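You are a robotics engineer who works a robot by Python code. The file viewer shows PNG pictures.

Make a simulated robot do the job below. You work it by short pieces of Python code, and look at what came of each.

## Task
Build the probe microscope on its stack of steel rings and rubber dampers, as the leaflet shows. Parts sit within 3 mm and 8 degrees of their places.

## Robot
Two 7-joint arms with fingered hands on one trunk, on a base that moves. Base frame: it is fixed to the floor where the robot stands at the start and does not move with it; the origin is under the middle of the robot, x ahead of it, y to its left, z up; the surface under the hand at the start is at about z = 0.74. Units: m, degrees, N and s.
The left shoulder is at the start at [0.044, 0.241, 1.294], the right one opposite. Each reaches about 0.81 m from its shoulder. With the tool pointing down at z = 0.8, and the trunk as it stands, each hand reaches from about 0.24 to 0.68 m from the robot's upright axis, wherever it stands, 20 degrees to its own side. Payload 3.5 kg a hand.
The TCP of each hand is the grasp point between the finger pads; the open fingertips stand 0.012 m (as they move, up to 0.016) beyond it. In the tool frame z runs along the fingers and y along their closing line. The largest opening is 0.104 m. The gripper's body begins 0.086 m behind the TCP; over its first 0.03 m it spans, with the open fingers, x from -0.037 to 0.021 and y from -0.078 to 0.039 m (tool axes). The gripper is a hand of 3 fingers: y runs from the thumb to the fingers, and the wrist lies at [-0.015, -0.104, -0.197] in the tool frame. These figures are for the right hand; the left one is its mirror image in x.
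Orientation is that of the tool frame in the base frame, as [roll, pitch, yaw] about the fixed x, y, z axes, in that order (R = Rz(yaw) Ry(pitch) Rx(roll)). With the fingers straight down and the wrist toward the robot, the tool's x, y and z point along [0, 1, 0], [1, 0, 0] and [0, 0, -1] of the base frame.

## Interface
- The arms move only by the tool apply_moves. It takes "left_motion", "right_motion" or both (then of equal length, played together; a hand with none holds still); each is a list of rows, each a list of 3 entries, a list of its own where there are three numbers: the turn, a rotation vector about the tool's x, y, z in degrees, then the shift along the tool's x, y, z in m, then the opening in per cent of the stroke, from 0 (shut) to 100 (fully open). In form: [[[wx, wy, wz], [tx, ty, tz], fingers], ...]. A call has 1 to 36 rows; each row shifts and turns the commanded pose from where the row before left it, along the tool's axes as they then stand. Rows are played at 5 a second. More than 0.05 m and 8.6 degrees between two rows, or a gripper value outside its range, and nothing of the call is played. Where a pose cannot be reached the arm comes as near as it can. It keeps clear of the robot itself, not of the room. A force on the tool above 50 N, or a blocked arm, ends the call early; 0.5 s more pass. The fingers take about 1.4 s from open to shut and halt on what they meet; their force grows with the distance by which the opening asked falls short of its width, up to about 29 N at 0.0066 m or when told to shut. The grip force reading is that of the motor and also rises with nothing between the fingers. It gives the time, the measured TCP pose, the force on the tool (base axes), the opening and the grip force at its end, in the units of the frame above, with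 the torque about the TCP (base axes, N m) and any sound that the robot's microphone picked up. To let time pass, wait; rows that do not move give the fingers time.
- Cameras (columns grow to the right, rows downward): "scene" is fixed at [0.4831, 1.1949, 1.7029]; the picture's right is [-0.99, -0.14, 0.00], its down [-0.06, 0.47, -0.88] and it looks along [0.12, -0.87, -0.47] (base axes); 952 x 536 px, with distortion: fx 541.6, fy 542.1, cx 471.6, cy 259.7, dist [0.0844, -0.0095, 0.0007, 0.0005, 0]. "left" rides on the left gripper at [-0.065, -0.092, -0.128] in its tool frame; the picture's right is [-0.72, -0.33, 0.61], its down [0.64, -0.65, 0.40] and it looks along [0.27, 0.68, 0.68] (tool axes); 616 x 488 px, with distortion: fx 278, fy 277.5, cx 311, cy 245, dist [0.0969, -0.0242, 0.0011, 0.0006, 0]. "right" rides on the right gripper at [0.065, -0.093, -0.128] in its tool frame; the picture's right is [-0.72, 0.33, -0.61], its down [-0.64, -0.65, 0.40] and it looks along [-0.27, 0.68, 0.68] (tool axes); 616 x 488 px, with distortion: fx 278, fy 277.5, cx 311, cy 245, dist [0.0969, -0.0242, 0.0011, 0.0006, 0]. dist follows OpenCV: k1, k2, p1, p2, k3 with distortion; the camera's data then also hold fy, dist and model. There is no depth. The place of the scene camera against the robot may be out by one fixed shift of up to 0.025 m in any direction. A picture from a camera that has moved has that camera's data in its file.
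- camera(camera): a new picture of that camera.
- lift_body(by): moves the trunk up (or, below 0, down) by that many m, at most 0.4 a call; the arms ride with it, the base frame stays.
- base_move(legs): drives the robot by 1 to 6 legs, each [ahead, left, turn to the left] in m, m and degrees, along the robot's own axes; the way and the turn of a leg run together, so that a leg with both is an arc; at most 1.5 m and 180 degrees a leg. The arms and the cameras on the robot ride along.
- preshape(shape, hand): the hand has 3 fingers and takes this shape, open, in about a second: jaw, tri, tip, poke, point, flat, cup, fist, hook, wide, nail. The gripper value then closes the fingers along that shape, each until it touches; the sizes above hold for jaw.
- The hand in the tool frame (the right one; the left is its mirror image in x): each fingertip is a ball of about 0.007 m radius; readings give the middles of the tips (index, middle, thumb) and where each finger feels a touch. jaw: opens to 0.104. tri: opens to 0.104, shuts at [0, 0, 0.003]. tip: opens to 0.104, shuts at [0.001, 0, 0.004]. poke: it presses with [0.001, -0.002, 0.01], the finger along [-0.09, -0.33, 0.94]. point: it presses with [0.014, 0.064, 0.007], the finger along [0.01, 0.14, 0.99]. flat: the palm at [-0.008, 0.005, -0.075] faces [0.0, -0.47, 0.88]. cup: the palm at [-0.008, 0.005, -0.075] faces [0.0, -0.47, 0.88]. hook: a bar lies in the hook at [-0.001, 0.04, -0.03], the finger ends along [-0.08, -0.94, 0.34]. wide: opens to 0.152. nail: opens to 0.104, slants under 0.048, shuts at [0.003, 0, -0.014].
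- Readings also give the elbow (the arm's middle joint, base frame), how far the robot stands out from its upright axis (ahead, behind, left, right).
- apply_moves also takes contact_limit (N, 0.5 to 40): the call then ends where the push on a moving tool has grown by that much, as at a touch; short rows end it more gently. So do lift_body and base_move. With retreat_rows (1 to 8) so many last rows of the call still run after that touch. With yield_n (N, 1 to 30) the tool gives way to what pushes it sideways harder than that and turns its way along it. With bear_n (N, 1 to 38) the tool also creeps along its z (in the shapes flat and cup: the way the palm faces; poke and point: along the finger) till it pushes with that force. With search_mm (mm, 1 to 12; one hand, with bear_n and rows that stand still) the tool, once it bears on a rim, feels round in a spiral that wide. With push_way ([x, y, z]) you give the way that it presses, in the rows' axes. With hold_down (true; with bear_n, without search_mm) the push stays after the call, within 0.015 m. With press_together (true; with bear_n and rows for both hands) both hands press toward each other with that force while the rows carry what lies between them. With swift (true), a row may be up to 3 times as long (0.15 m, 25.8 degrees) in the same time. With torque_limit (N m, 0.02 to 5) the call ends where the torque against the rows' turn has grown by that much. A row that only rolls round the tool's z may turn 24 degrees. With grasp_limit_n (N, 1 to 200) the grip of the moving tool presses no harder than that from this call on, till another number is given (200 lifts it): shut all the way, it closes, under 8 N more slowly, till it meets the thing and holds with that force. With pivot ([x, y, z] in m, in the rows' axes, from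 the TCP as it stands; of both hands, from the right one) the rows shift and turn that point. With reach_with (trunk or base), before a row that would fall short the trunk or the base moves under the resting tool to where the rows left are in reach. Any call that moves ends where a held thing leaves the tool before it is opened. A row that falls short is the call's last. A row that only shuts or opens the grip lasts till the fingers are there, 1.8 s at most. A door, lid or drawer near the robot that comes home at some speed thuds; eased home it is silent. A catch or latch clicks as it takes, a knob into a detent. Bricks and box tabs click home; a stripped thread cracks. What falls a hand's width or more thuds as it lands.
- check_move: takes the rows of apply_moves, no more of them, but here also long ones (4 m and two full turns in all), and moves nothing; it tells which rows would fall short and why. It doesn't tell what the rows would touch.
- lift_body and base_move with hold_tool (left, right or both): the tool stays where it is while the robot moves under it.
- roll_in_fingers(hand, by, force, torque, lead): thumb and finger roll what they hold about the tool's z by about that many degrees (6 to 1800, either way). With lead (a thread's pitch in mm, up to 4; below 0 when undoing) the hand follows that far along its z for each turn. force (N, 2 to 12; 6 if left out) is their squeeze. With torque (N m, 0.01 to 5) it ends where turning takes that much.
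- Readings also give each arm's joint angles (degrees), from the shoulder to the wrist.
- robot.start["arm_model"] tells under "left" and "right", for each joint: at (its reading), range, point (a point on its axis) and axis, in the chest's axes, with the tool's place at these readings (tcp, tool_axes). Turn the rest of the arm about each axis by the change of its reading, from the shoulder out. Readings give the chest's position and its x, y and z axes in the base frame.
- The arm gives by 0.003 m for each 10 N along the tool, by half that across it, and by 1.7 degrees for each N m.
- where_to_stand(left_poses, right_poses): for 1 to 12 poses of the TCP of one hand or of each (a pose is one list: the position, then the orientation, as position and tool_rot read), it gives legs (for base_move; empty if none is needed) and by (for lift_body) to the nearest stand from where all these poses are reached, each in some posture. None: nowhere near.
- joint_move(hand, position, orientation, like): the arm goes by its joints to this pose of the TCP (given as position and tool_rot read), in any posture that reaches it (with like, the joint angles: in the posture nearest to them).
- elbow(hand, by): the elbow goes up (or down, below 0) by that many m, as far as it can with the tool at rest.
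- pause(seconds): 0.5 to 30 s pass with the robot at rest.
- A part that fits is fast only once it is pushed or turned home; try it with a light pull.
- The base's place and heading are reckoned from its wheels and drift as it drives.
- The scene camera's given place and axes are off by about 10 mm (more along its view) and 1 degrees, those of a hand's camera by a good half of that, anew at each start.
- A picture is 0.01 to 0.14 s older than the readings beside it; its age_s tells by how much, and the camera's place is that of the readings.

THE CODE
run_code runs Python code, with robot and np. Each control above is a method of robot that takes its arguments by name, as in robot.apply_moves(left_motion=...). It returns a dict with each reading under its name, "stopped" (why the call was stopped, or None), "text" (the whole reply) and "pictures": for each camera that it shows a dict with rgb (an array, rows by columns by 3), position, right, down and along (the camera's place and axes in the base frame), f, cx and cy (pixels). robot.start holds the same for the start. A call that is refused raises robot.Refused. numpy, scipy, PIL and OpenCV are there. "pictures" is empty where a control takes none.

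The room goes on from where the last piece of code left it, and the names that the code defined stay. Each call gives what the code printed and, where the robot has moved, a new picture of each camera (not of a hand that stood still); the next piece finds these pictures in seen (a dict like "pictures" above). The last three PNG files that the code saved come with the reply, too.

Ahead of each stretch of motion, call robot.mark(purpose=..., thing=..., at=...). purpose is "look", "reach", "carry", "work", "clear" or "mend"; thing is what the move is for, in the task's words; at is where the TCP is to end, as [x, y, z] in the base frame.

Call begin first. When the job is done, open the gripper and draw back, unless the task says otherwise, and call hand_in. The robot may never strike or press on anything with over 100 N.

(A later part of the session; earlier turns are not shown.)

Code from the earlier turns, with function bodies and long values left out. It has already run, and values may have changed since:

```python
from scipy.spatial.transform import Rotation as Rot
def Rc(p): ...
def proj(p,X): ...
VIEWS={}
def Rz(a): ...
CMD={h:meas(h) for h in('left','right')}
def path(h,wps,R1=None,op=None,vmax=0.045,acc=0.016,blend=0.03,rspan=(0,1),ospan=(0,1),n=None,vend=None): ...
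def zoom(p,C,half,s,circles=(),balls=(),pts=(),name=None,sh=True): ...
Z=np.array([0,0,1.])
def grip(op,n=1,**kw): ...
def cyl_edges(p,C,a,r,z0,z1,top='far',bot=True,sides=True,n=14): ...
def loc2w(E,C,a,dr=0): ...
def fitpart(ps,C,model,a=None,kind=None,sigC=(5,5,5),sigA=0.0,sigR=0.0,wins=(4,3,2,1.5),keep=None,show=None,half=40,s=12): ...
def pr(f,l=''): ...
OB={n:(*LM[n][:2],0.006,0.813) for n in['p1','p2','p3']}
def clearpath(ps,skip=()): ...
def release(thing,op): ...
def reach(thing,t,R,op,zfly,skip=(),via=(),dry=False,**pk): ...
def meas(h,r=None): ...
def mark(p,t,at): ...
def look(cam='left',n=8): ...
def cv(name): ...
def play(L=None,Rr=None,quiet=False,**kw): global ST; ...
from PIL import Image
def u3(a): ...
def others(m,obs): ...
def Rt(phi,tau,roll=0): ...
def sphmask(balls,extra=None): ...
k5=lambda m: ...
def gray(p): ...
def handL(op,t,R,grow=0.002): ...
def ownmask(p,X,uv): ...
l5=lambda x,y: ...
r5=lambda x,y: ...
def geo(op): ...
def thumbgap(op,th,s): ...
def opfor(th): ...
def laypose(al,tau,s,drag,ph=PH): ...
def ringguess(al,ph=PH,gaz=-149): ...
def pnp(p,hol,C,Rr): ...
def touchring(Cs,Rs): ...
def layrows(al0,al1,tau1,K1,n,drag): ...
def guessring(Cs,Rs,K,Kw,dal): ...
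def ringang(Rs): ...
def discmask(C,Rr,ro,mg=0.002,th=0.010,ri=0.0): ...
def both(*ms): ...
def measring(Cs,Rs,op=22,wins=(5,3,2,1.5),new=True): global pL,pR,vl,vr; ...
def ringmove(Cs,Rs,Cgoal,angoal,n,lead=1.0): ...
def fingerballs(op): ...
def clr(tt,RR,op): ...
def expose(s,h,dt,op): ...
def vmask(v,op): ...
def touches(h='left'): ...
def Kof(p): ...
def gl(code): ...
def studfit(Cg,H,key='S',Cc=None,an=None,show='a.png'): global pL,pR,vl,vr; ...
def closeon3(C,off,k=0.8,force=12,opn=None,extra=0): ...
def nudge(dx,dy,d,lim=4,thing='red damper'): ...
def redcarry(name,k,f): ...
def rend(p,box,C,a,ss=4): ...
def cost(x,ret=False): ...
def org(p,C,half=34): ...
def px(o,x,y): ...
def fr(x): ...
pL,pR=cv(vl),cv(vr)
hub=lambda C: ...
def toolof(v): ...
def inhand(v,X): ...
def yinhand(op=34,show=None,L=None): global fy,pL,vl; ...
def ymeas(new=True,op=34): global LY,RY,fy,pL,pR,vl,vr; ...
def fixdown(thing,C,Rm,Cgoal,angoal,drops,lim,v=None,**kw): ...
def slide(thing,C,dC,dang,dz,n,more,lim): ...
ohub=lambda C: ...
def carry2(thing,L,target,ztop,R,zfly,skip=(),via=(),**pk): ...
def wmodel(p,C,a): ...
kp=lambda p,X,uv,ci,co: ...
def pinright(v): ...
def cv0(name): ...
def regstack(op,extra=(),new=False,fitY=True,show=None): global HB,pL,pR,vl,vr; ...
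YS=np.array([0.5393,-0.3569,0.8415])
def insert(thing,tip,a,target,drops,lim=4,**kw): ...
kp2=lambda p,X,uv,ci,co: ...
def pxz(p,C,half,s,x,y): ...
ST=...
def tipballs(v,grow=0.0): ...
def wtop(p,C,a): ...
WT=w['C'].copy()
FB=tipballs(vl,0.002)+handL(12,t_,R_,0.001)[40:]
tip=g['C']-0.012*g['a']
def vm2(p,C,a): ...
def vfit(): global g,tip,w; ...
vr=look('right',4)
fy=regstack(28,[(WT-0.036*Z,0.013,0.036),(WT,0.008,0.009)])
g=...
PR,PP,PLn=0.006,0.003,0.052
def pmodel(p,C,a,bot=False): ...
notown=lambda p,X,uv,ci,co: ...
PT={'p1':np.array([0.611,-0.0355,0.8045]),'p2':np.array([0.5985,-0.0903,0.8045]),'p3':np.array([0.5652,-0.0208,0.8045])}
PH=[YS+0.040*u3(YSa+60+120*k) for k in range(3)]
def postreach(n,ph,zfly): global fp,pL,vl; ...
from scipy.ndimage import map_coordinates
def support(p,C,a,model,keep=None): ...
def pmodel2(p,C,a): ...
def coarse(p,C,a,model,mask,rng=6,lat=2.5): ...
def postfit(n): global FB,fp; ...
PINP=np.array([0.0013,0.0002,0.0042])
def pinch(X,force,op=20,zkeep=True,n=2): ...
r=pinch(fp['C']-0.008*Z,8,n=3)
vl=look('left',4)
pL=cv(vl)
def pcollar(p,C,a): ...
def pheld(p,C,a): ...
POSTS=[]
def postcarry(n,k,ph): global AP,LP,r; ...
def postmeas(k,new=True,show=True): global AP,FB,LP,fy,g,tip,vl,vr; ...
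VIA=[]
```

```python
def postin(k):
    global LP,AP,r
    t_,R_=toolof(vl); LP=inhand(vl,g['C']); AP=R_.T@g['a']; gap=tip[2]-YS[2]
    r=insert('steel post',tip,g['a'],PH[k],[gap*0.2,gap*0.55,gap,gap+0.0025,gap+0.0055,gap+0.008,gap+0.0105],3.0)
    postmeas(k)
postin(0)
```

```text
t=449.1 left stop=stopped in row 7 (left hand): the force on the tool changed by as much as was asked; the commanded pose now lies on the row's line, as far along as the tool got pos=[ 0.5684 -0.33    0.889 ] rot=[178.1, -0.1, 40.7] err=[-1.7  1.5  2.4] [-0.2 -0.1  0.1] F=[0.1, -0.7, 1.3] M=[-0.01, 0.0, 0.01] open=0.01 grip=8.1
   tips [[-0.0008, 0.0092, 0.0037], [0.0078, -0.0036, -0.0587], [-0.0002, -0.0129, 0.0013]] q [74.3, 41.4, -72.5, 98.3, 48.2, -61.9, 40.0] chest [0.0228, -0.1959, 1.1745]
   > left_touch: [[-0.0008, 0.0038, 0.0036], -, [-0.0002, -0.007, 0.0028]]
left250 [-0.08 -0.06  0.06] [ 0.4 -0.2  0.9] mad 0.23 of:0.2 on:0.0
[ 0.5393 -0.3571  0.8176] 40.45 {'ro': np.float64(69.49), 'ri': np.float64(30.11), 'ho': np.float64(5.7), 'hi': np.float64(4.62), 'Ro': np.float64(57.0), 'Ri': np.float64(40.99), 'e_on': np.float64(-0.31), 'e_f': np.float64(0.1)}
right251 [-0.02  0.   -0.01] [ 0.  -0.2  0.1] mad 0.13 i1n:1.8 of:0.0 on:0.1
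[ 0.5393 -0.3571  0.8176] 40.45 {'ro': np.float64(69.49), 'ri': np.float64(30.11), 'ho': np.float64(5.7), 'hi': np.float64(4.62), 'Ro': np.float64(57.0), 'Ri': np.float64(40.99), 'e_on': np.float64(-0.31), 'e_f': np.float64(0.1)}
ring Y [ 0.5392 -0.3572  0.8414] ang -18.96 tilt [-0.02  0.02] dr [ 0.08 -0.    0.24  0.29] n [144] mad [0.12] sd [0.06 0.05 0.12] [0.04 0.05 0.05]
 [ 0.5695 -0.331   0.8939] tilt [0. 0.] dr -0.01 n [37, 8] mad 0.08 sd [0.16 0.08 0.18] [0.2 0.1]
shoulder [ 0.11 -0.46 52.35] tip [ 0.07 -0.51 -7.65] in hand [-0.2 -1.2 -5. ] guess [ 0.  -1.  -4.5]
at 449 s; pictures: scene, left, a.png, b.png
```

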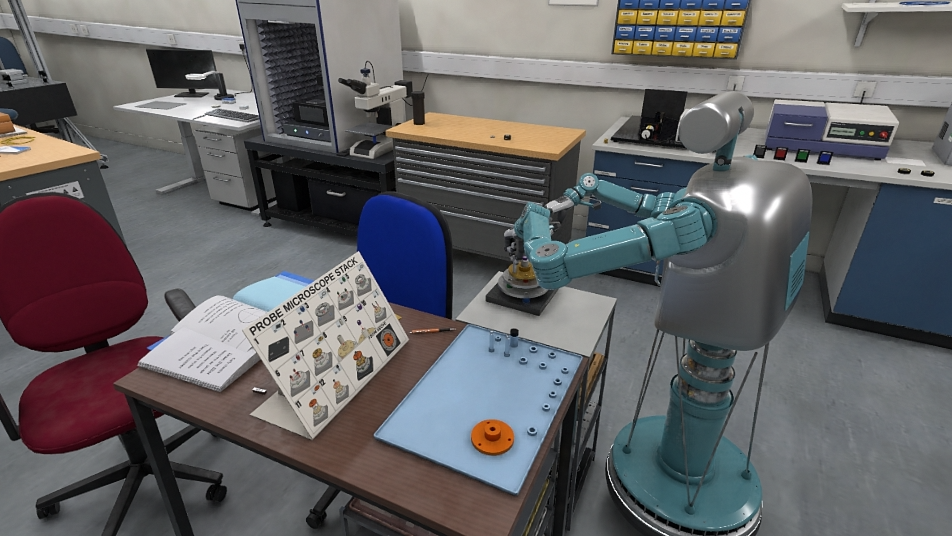

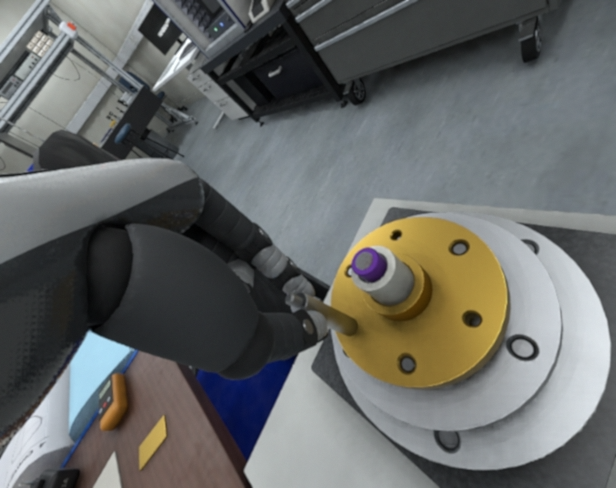

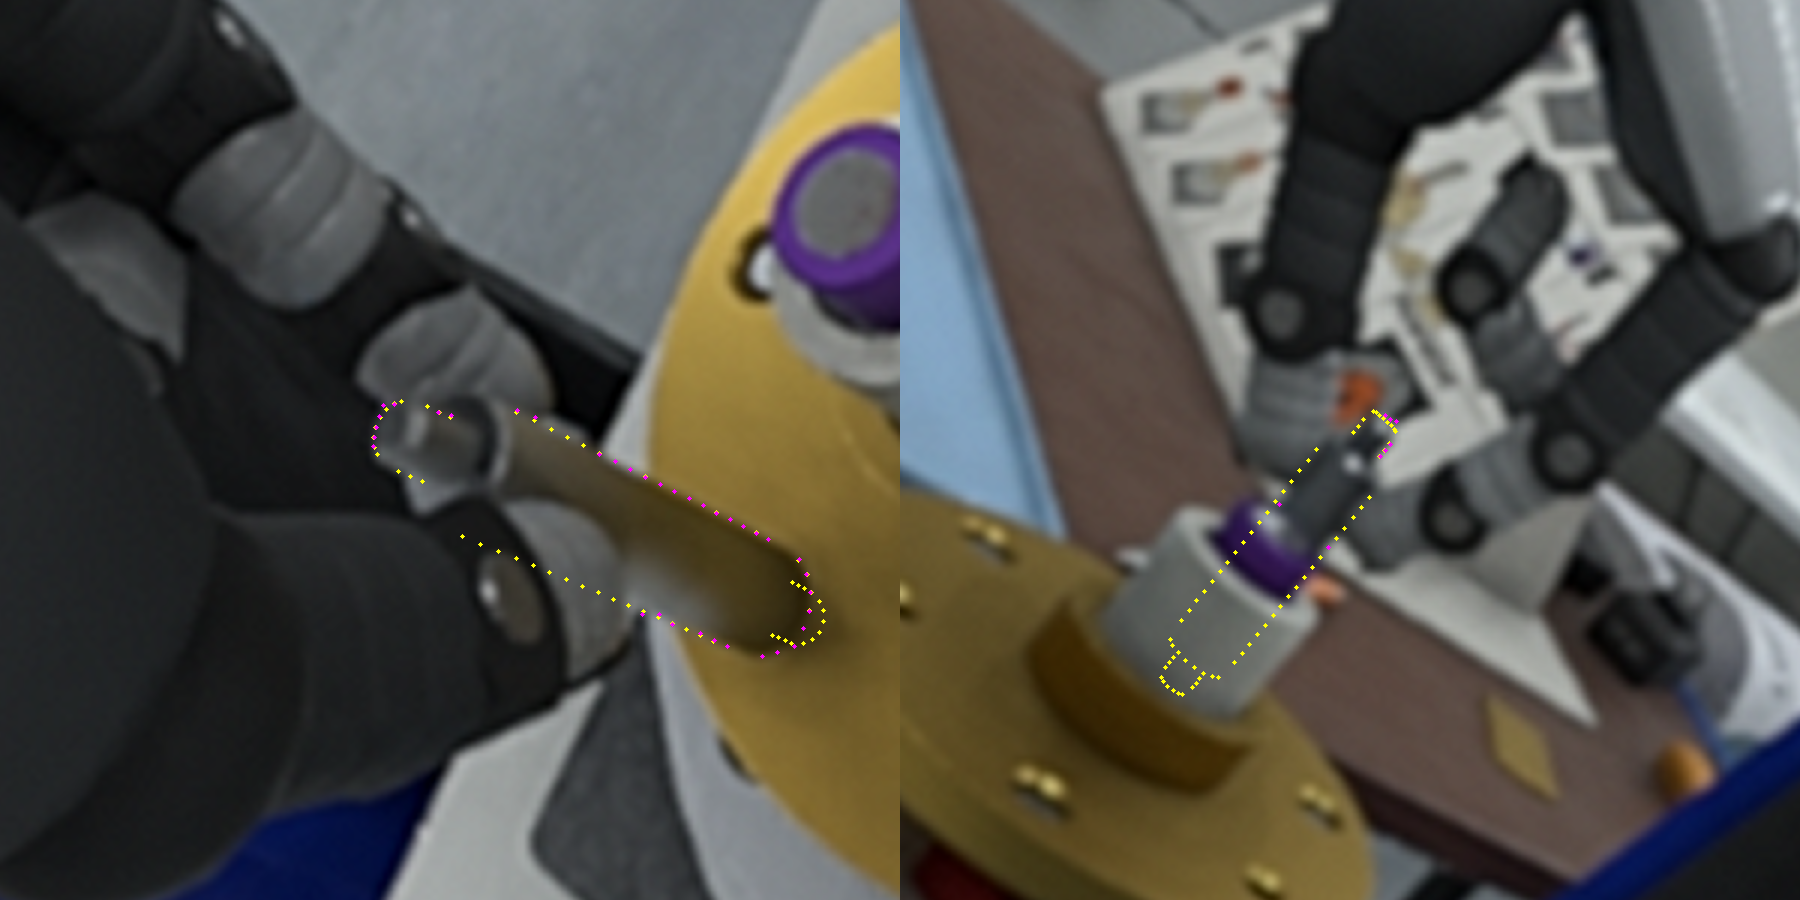

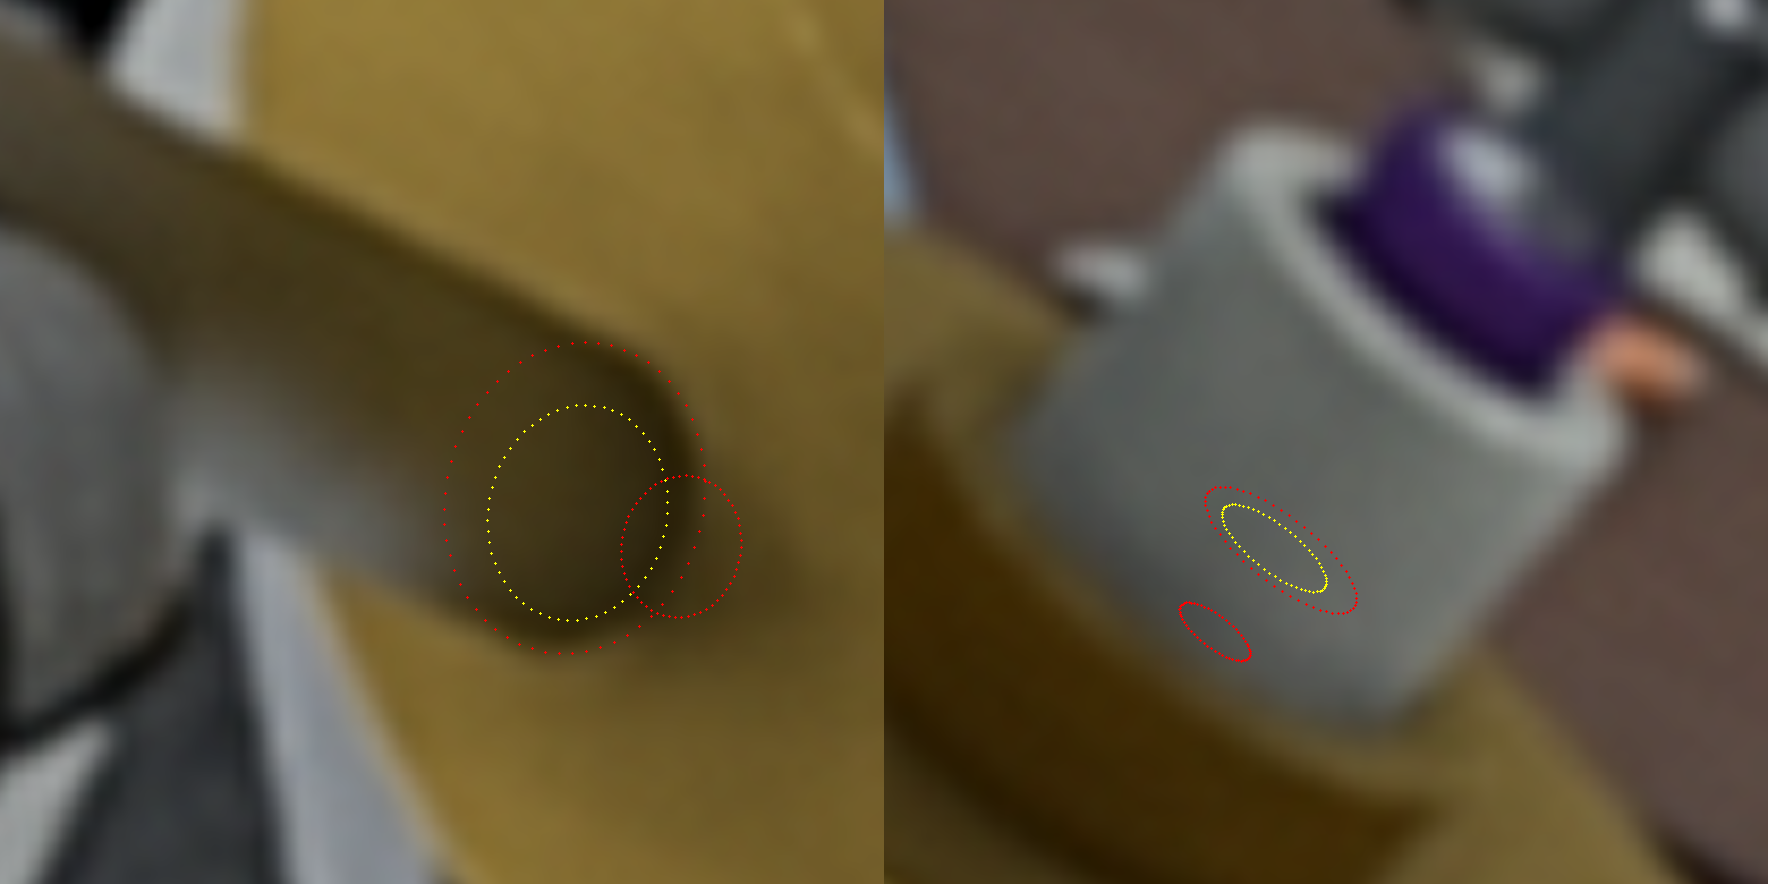

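```python
def postdone(k):
    global r
    CMD['left']=toolof(vl); r=release('steel post',28); POSTS.append(PH[k].copy()); OB[f'P{k}']=(PH[k][0],PH[k][1],0.0062,0.9018)
def postreach(n,ph,zfly=0.925):
    global vl,pL,r
    R=Rt(ph,-2.0); t=PT[n]-0.008*Z-R@np.array([0.0005,-0.0005,0.0042])
    r=reach('steel post',t,R,28,zfly,skip=['ST','S2','Y2','Yh2',n],blend=0.025,vend=0.008)
    vl=look('left',6); pL=cv(vl); postfit(n)
def postfit(n):
    global fp,FB
    t_,R_=toolof(vl); FB=tipballs(vl,0.002)+handL(ST['left_opening']/0.104*100-3,t_,R_,0.001)[40:]; m=sphmask(FB,ownmask)
    dz=t_[2]-(t_[2]+meas('left')[0][2]+CMD['left'][0][2])/3   # this view's height error
    C=coarse(pL,np.r_[PT[n][:2],0.8047+dz],Z,pcollar,m)
    fp=fitpart([pL],C,pcollar,sigC=(2,2,0.5),sigR=0.05,keep=k5(m),wins=(2,1.5,1.2),show='a.png',half=75,s=6); pr(fp,n)
    print((inhand(vl,fp['C']-0.008*Z)*1e3).round(1),'tool z',t_[2].round(4),meas('left')[0][2].round(4),CMD['left'][0][2].round(4))
for v in('left246','left247'):
    for n in('p1','p2'):
        p=cv(v); f=fitpart([p],coarse(p,PT[n],Z,pcollar,None),pcollar,sigC=(2,2,1.5),sigR=0.05,keep=notown,wins=(2,1.5,1.2)); pr(f,v+n)
PT['p1']=np.array([0.6098,-0.0355,0.8047]); PT['p3']=np.array([0.564,-0.0208,0.8047])
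postdone(0); postreach('p1',-48)
```

```text
coarse [1171.4   -4.     1.5]
left246p1 [ 0.6066 -0.0364  0.8047] tilt [ 0. -0.] dr 0.01 n [18] mad 0.08 sd [0.76 0.43 1.18] [0. 0.]
coarse [2539.2   -2.    -0.1]
left246p2 [ 0.596  -0.0903  0.8033] tilt [-0. -0.] dr -0.04 n [51] mad 0.06 sd [0.76 0.08 0.72] [0. 0.]
coarse [2231.4   -2.     0.7]
left247p1 [ 0.6104 -0.0352  0.8043] tilt [-0.  0.] dr -0.01 n [47] mad 0.1 sd [0.82 0.45 0.69] [0. 0.]
coarse [2180.7   -1.    -0.1]
left247p2 [ 0.5962 -0.0905  0.8045] tilt [-0.  0.] dr -0.02 n [41] mad 0.08 sd [0.9  0.09 0.82] [0. 0.]
15 rows, clearance [(6.7, 'P0'), (10.3, 'p3'), (22.0, 'W2'), (25.5, 'V2')]
t=454.2 left stop=None pos=[ 0.6078 -0.0358  0.8001] rot=[178.0, 0.0, 42.4] err=[-1.9  0.3 -0.8] [-0.  -0.  -0.2] F=[0.1, 0.0, 0.0] M=[-0.01, -0.02, 0.0] open=0.0301 grip=0.1
   tips [[0.0004, 0.022, 0.0035], [0.0092, -0.004, -0.0467], [0.0009, -0.022, 0.0035]] q [52.0, 82.5, -72.4, 100.0, 75.1, -23.7, 4.7] chest [0.0229, -0.1959, 1.1745]
coarse [2056.9   -0.5   -1.3]
p1 [ 0.6085 -0.0363  0.805 ] tilt [-0. -0.] dr -0.04 n [51] mad 0.15 sd [0.34 0.08 0.33] [0. 0.]
[0.3 1.  4.3] tool z 0.8013 0.8001 0.8006
at 454 s; pictures: scene, left, a.png
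```

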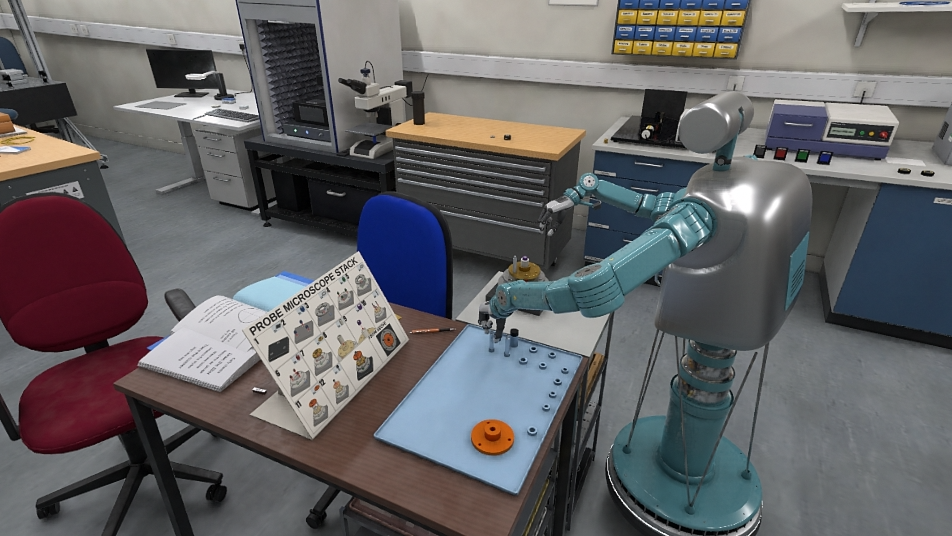

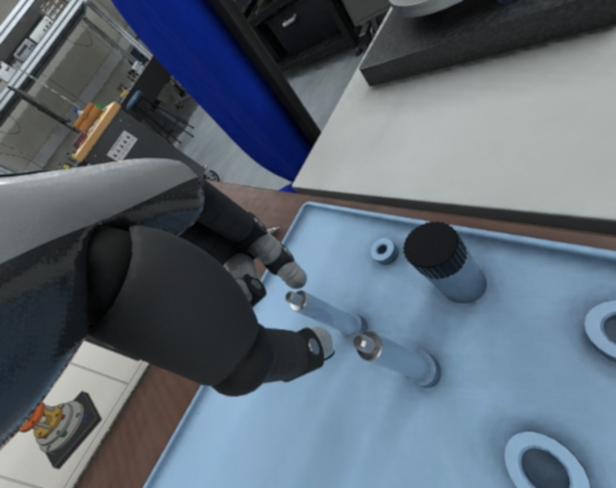

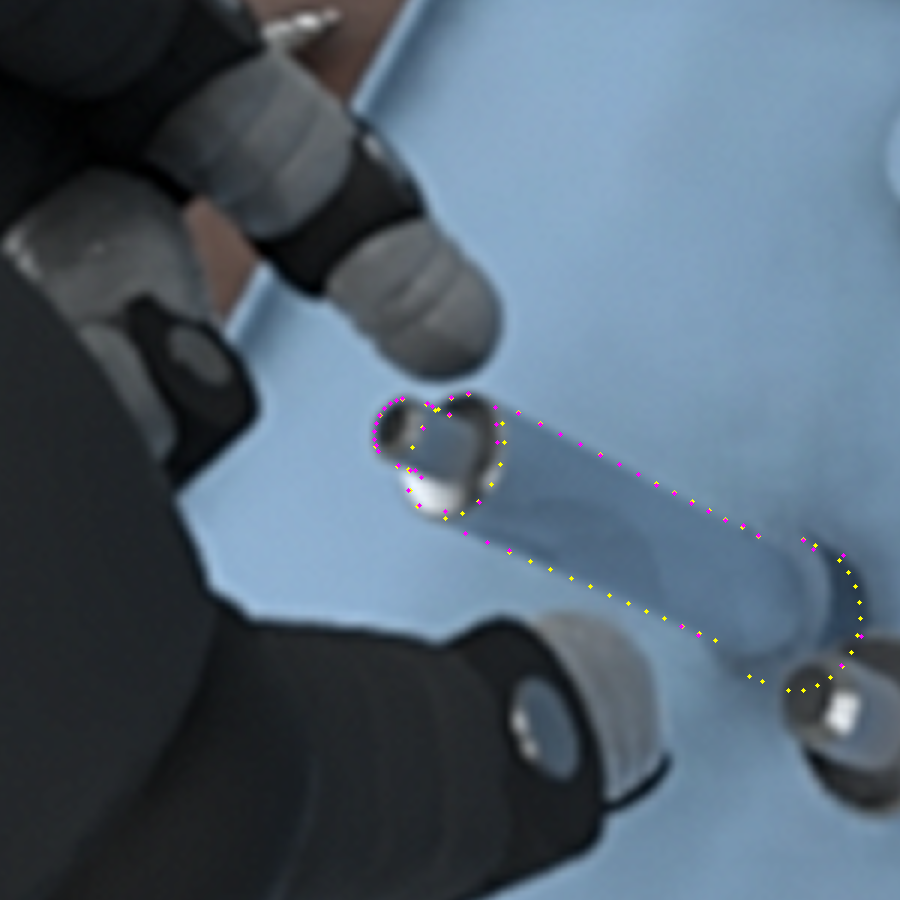

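```python
f3=fitpart([pL],coarse(pL,PT['p3'],Z,pcollar,None),pcollar,sigC=(2,2,0.5),sigR=0.05,wins=(2,1.5,1.2)); pr(f3,'p3'); PT['p3']=np.r_[f3['C'][:2],0.8047]
PINP=np.array([0.0005,-0.0006,0.0042])
r=pinch(fp['C']-0.008*Z,8,n=2); T=r['left_touch']; print(T)
def okpinch(r):
    T=[t for t in r['left_touch'] if isinstance(t,(list,tuple,np.ndarray))]; return len(T)==2 and abs(T[0][0]+T[1][0])/2<0.0016 and r['left_finger_force']>5
if okpinch(r):
    VIA=[[0.612,-0.33,0.922],[0.585,-0.39,0.922]]; postcarry('p1',2,-27); LP=np.array([0.0002,-0.001,-0.0044]); postmeas(2)
```

```text
coarse [1755.8   -2.    -1.3]
p3 [ 0.5624 -0.0218  0.8044] tilt [-0.  0.] dr -0.03 n [53] mad 0.2 sd [0.26 0.05 0.44] [0. 0.]
shift [-0.2  1.6  0. ]
t=456.4 left stop=None pos=[ 0.6106 -0.0363  0.8024] rot=[178.0, -0.1, 42.4] err=[0.8 1.1 1.8] [ 0.1 -0.1 -0.3] F=[-0.3, 0.2, 0.3] M=[0.0, 0.0, -0.04] open=0.0109 grip=3.6
   tips [[-0.001, 0.0081, 0.0039], [0.0082, -0.0031, -0.0546], [0.0, -0.0143, 0.0017]] q [52.2, 82.2, -72.3, 99.7, 75.2, -24.0, 4.6] chest [0.023, -0.1959, 1.1745]
   > left_mean force: [-0.21, 0.03, 0.21]
   > left_touch: [[-0.0022, 0.0038, 0.0041], -, [-0.0006, -0.0083, 0.0024]]
[[-0.0022, 0.0038, 0.0041], None, [-0.0006, -0.0083, 0.0024]]
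at 456 s; pictures: scene, left
```

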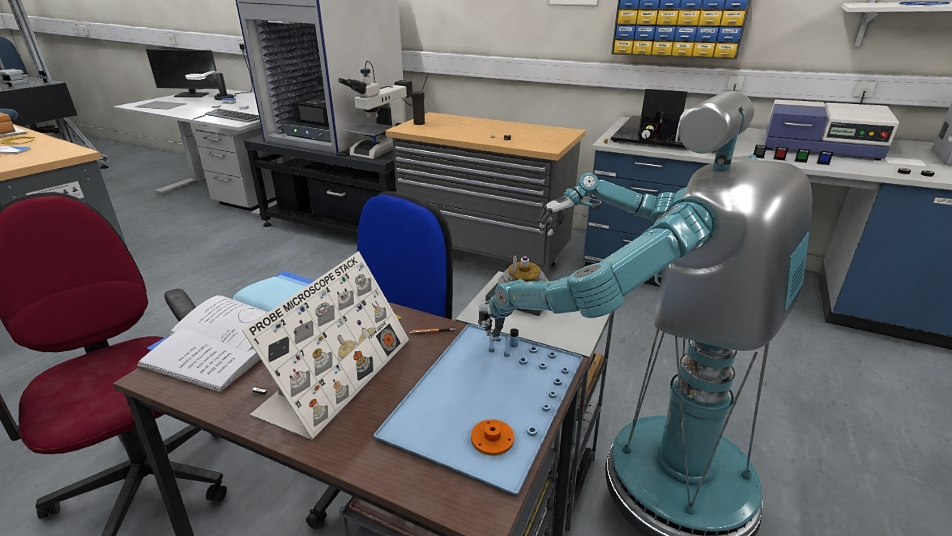

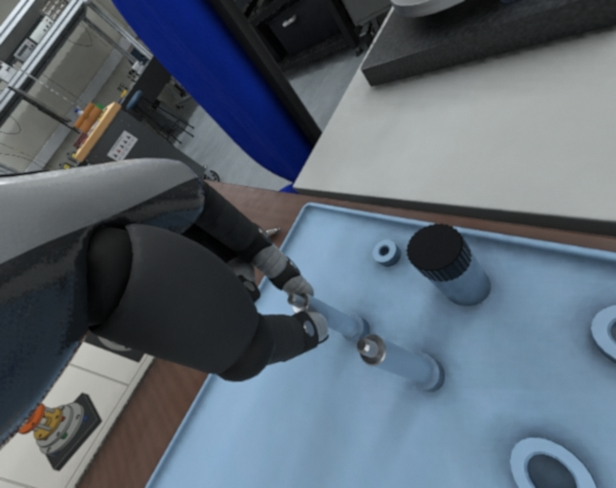

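```python
r=grip(0,n=1,grasp_limit_n=8)
T=r['left_touch']
if r['left_finger_force']>5 and abs(T[0][0]+T[2][0])/2<0.0025:
    VIA=[[0.612,-0.33,0.922],[0.585,-0.39,0.922]]; postcarry('p1',2,-27); LP=np.array([-0.0005,-0.001,-0.0044]); postmeas(2)
```

```text
t=456.7 left stop=None pos=[ 0.6106 -0.0363  0.8024] rot=[178.0, 0.0, 42.4] err=[0.4 0.8 1.1] [-0.  -0.  -0.2] F=[0.2, 0.0, 0.3] M=[0.01, 0.01, 0.01] open=0.011 grip=3.6
   tips [[-0.001, 0.0081, 0.0039], [0.0085, -0.0028, -0.0547], [0.0, -0.0143, 0.0017]] q [52.2, 82.2, -72.3, 99.7, 75.2, -24.0, 4.6] chest [0.023, -0.1959, 1.1745]
   > left_mean force: [-0.31, 0.41, -0.11]
   > left_touch: [[-0.0006, 0.0039, 0.0038], -, [-0.0012, -0.0074, 0.0033]]
at 457 s; pictures: scene
```

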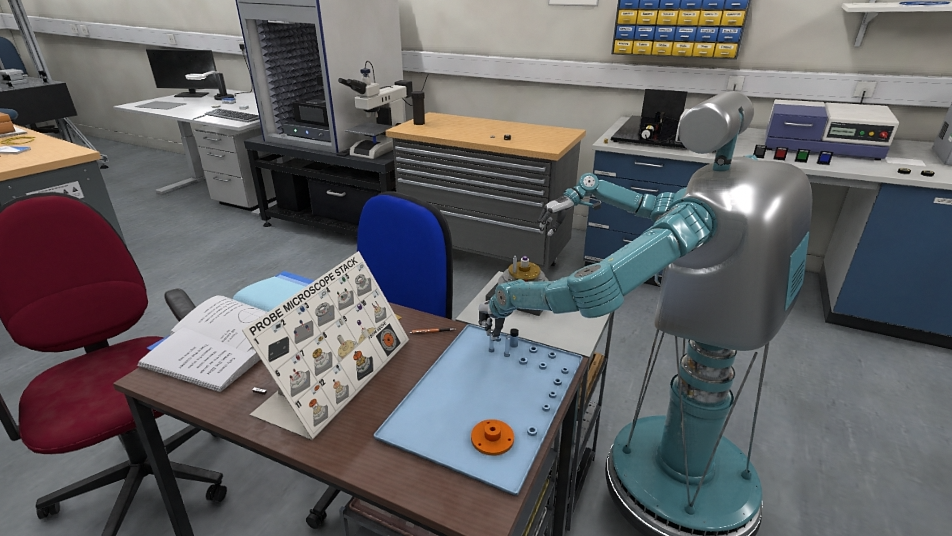

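```python
VIA=[[0.612,-0.33,0.922],[0.585,-0.39,0.922]]; postcarry('p1',2,-27)
if not r['stopped']: LP=np.array([-0.0003,-0.0016,-0.0042]); postmeas(2)
```

```text
18 [(19.5, 'p3'), (20.7, 'P0'), (24.0, 'V2'), (24.9, 'W2')]
post clearance (np.float64(5.5), 'Y2')
t=460.6 left stop=None pos=[ 0.5491 -0.3979  0.903 ] rot=[178.1, -0.1, 63.4] err=[ 1.6 -0.2 -0. ] [ 0.1  0.  -0.2] F=[0.0, 0.3, -0.9] M=[-0.02, 0.0, -0.02] open=0.0095 grip=3.4
   tips [[-0.0008, 0.0102, 0.004], [0.0085, -0.0028, -0.0547], [-0.0007, -0.0136, 0.0026]] q [77.3, 23.7, -74.2, 91.3, 34.5, -81.7, 68.0] chest [0.0229, -0.1959, 1.1749]
   > left_touch: [[-0.0023, 0.0045, 0.0042], -, [-0.0008, -0.0071, 0.003]]
left253 [-0.14  0.01  0.01] [-0.  -0.5  0.4] mad 0.25 of:0.1 on:-0.1
[ 0.5393 -0.3571  0.8176] 40.45 {'ro': np.float64(69.49), 'ri': np.float64(30.11), 'ho': np.float64(5.7), 'hi': np.float64(4.62), 'Ro': np.float64(57.0), 'Ri': np.float64(40.99), 'e_on': np.float64(-0.31), 'e_f': np.float64(0.1)}
right254 [-0.01 -0.   -0.  ] [ 0.  -0.1  0.1] mad 0.13 i1n:1.8 of:0.1 on:0.2
[ 0.5393 -0.3571  0.8176] 40.45 {'ro': np.float64(69.49), 'ri': np.float64(30.11), 'ho': np.float64(5.7), 'hi': np.float64(4.62), 'Ro': np.float64(57.0), 'Ri': np.float64(40.99), 'e_on': np.float64(-0.31), 'e_f': np.float64(0.1)}
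ring Y [ 0.539  -0.356   0.8419] ang -18.89 tilt [-0.01 -0.03] dr [ 0.27 -0.    0.21  0.13] n [84] mad [0.17] sd [0.09 0.07 0.16] [0.05 0.05 0.07]
 [ 0.5492 -0.3993  0.9052] tilt [ 1.  -1.5] dr 0.02 n [45, 56] mad 0.14 sd [0.16 0.08 0.1 ] [0.2 0.1]
shoulder [ 2.09 -3.19 63.65] tip [ 1.08 -1.65  3.68] in hand [-0.4  0.7 -2.2] guess [-0.3 -1.6 -4.2]
at 461 s; pictures: scene, left, a.png, b.png
```

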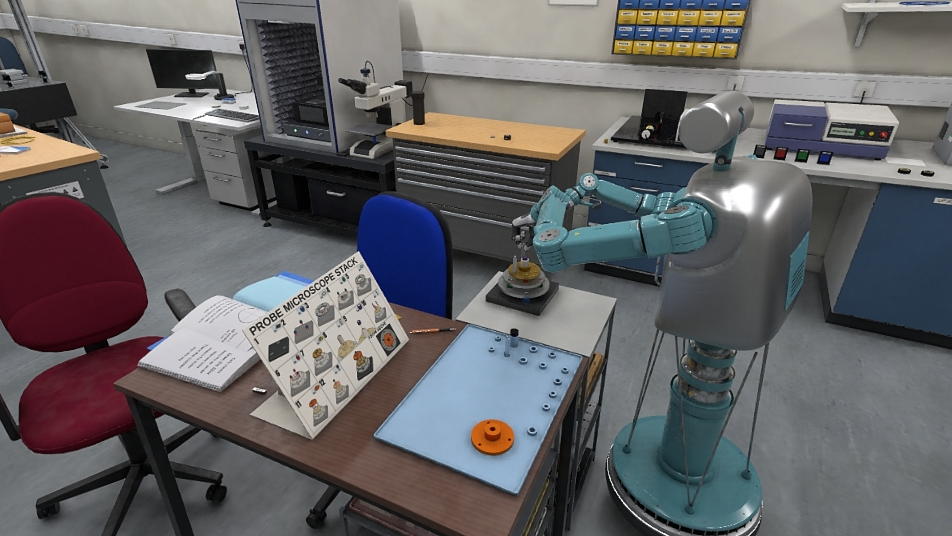

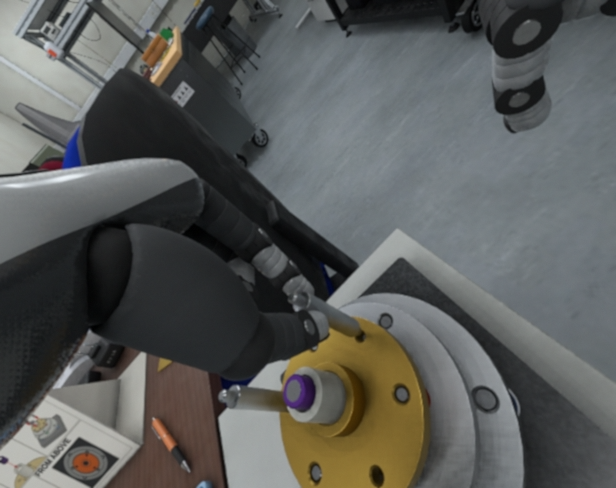

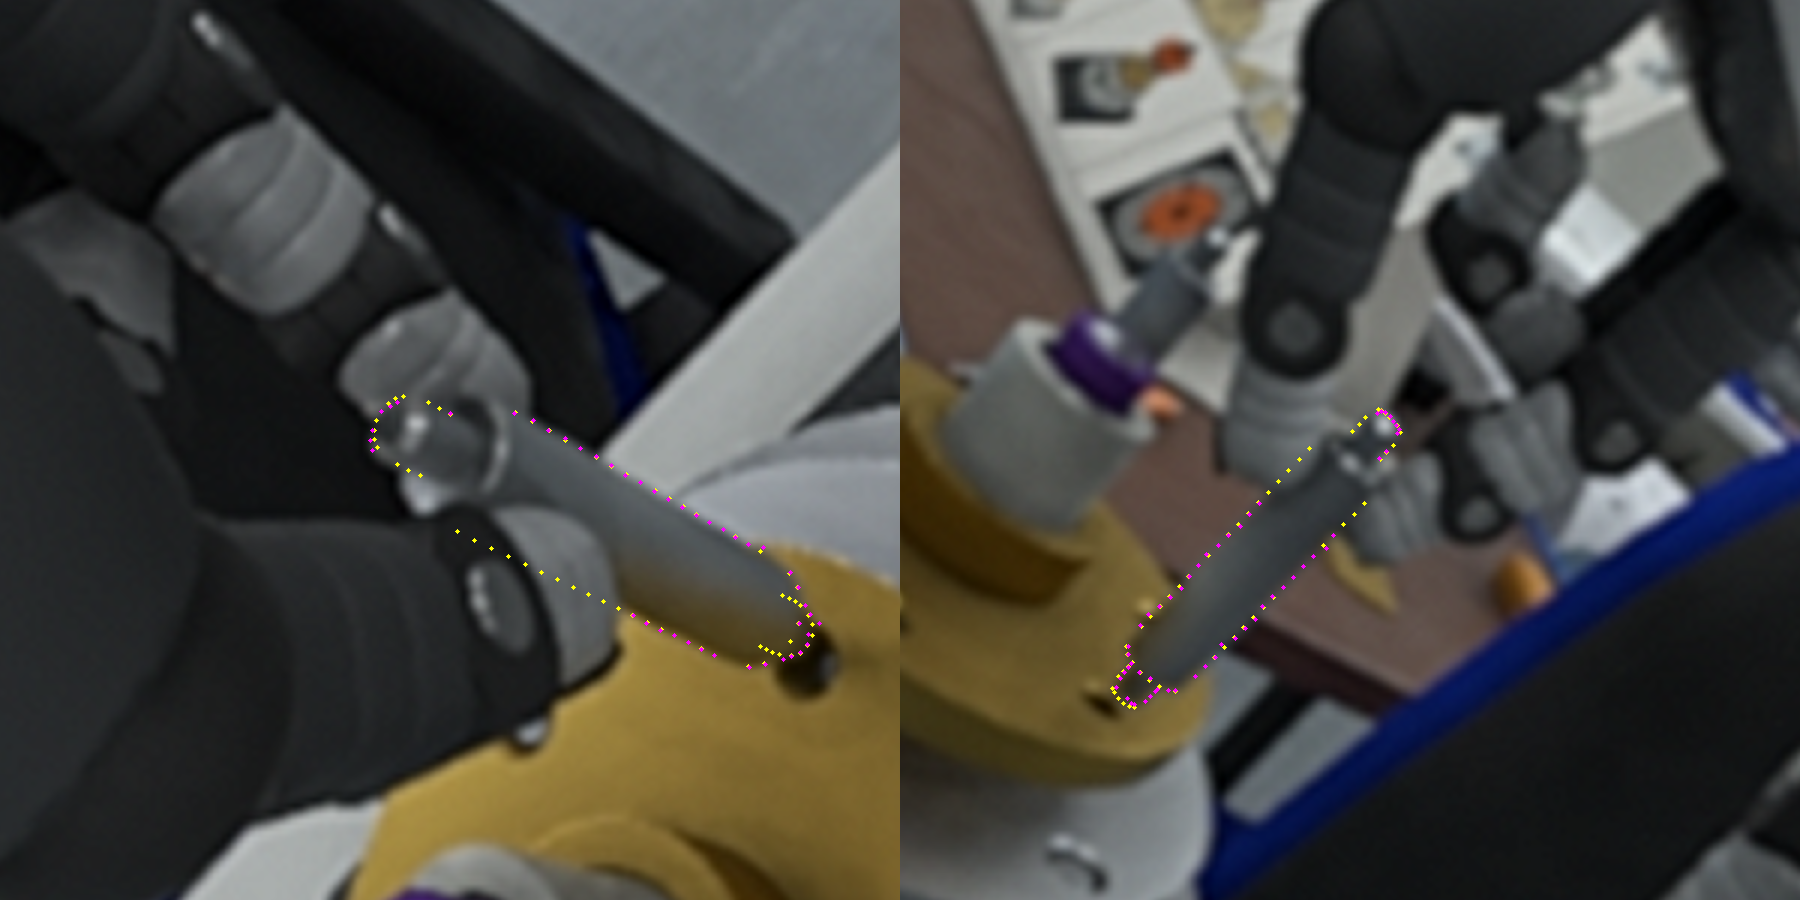

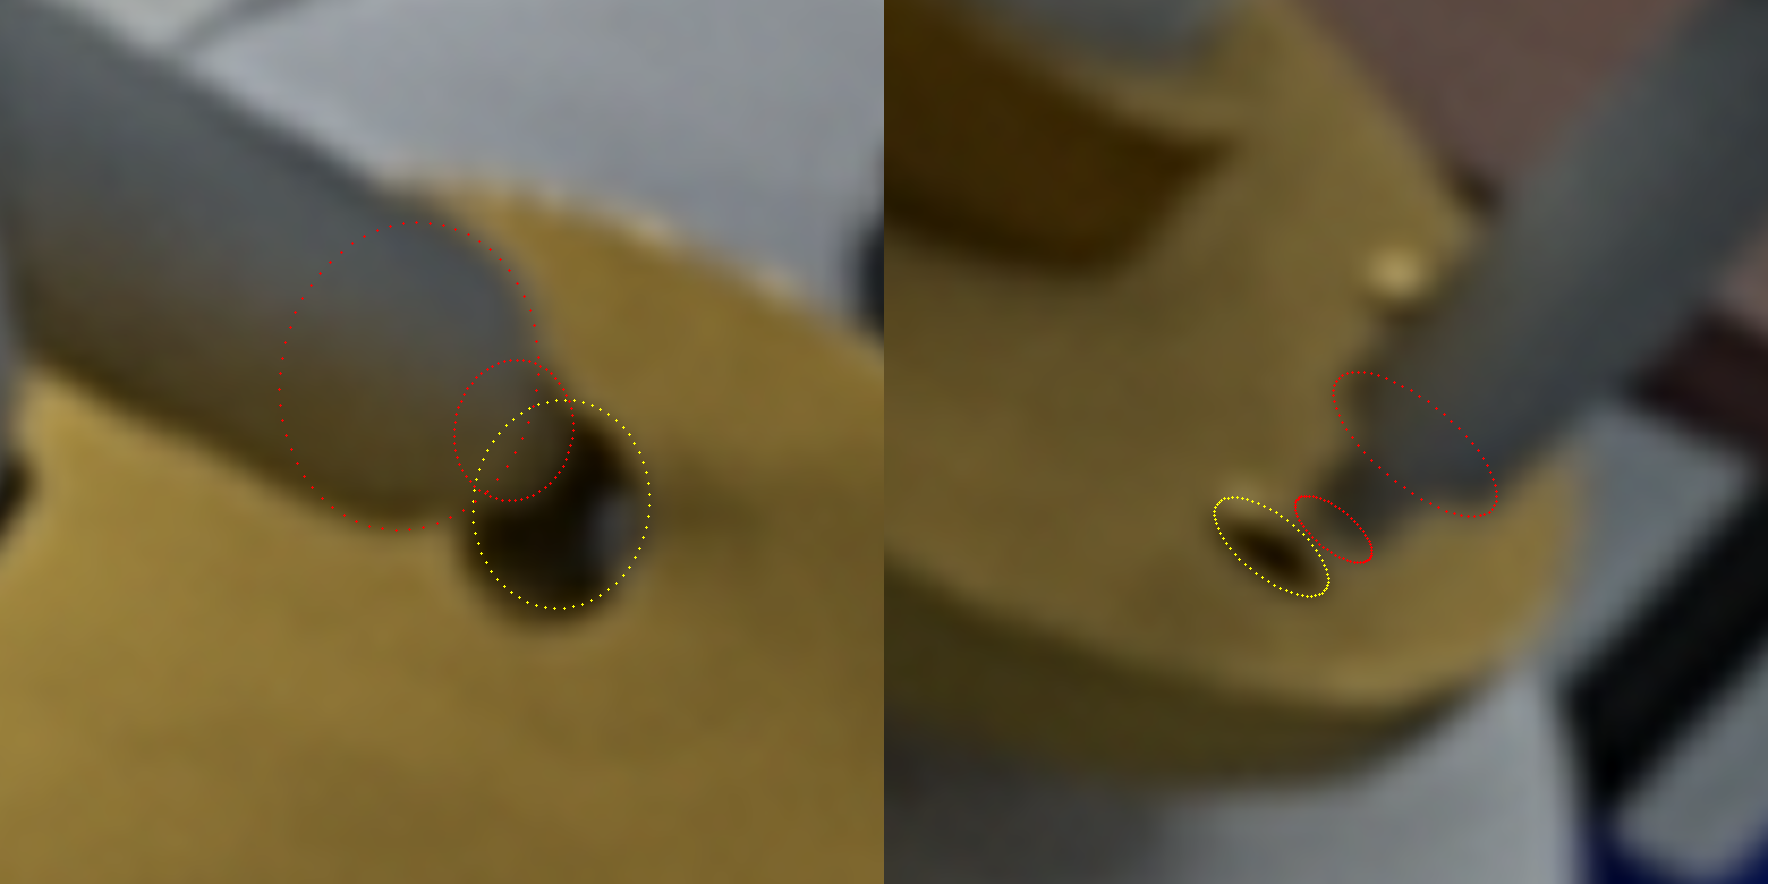

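```python
YS=np.array([0.5393,-0.3570,0.8414]); YSa=-18.88; PH=[YS+0.040*u3(YSa+60+120*k) for k in range(3)]
def setpose(v,pos,Rcam):
    V=VIEWS[v]; a=cv0(v); Rr_=Rc(a); V['d']=np.r_[Rot.from_matrix(Rcam@Rr_.T).as_rotvec(),Rr_@(pos-a['position'])]
_regstack=regstack
def regstack(op,extra=(),new=False,fitY=True,show=None):
    global pL
    f=_regstack(op,extra,new,True,show); Q=Rz(YSa-f['ang']); p=cv(vl)
    setpose(vl,YS+Q@(p['position']-f['C']),Rc(p)@Q.T); pL=cv(vl); return dict(C=YS,ang=YSa)
LP=inhand(vl,g['C']); AP=toolof(vl)[1].T@g['a']; postmeas(2,new=False)
```

```text
left253 [-0.14  0.01  0.01] [-0.  -0.5  0.4] mad 0.25 of:0.1 on:-0.1
[ 0.5393 -0.3571  0.8176] 40.45 {'ro': np.float64(69.49), 'ri': np.float64(30.11), 'ho': np.float64(5.7), 'hi': np.float64(4.62), 'Ro': np.float64(57.0), 'Ri': np.float64(40.99), 'e_on': np.float64(-0.31), 'e_f': np.float64(0.1)}
right254 [-0.01 -0.   -0.  ] [ 0.  -0.1  0.1] mad 0.13 i1n:1.8 of:0.1 on:0.2
[ 0.5393 -0.3571  0.8176] 40.45 {'ro': np.float64(69.49), 'ri': np.float64(30.11), 'ho': np.float64(5.7), 'hi': np.float64(4.62), 'Ro': np.float64(57.0), 'Ri': np.float64(40.99), 'e_on': np.float64(-0.31), 'e_f': np.float64(0.1)}
ring Y [ 0.5391 -0.356   0.8418] ang -18.92 tilt [-0.01 -0.03] dr [ 0.33 -0.    0.22  0.01] n [90] mad [0.16] sd [0.09 0.06 0.16] [0.05 0.05 0.07]
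 [ 0.5475 -0.4006  0.9058] tilt [ 0.3 -1.7] dr -0.06 n [41, 55] mad 0.15 sd [0.21 0.08 0.11] [0.3 0.1]
shoulder [ 0.45 -4.36 64.41] tip [ 0.17 -2.59  4.44] in hand [-1.6 -0.9 -3.3] guess [-0.4  0.7 -2.2]
at 461 s; pictures: a.png, b.png
```

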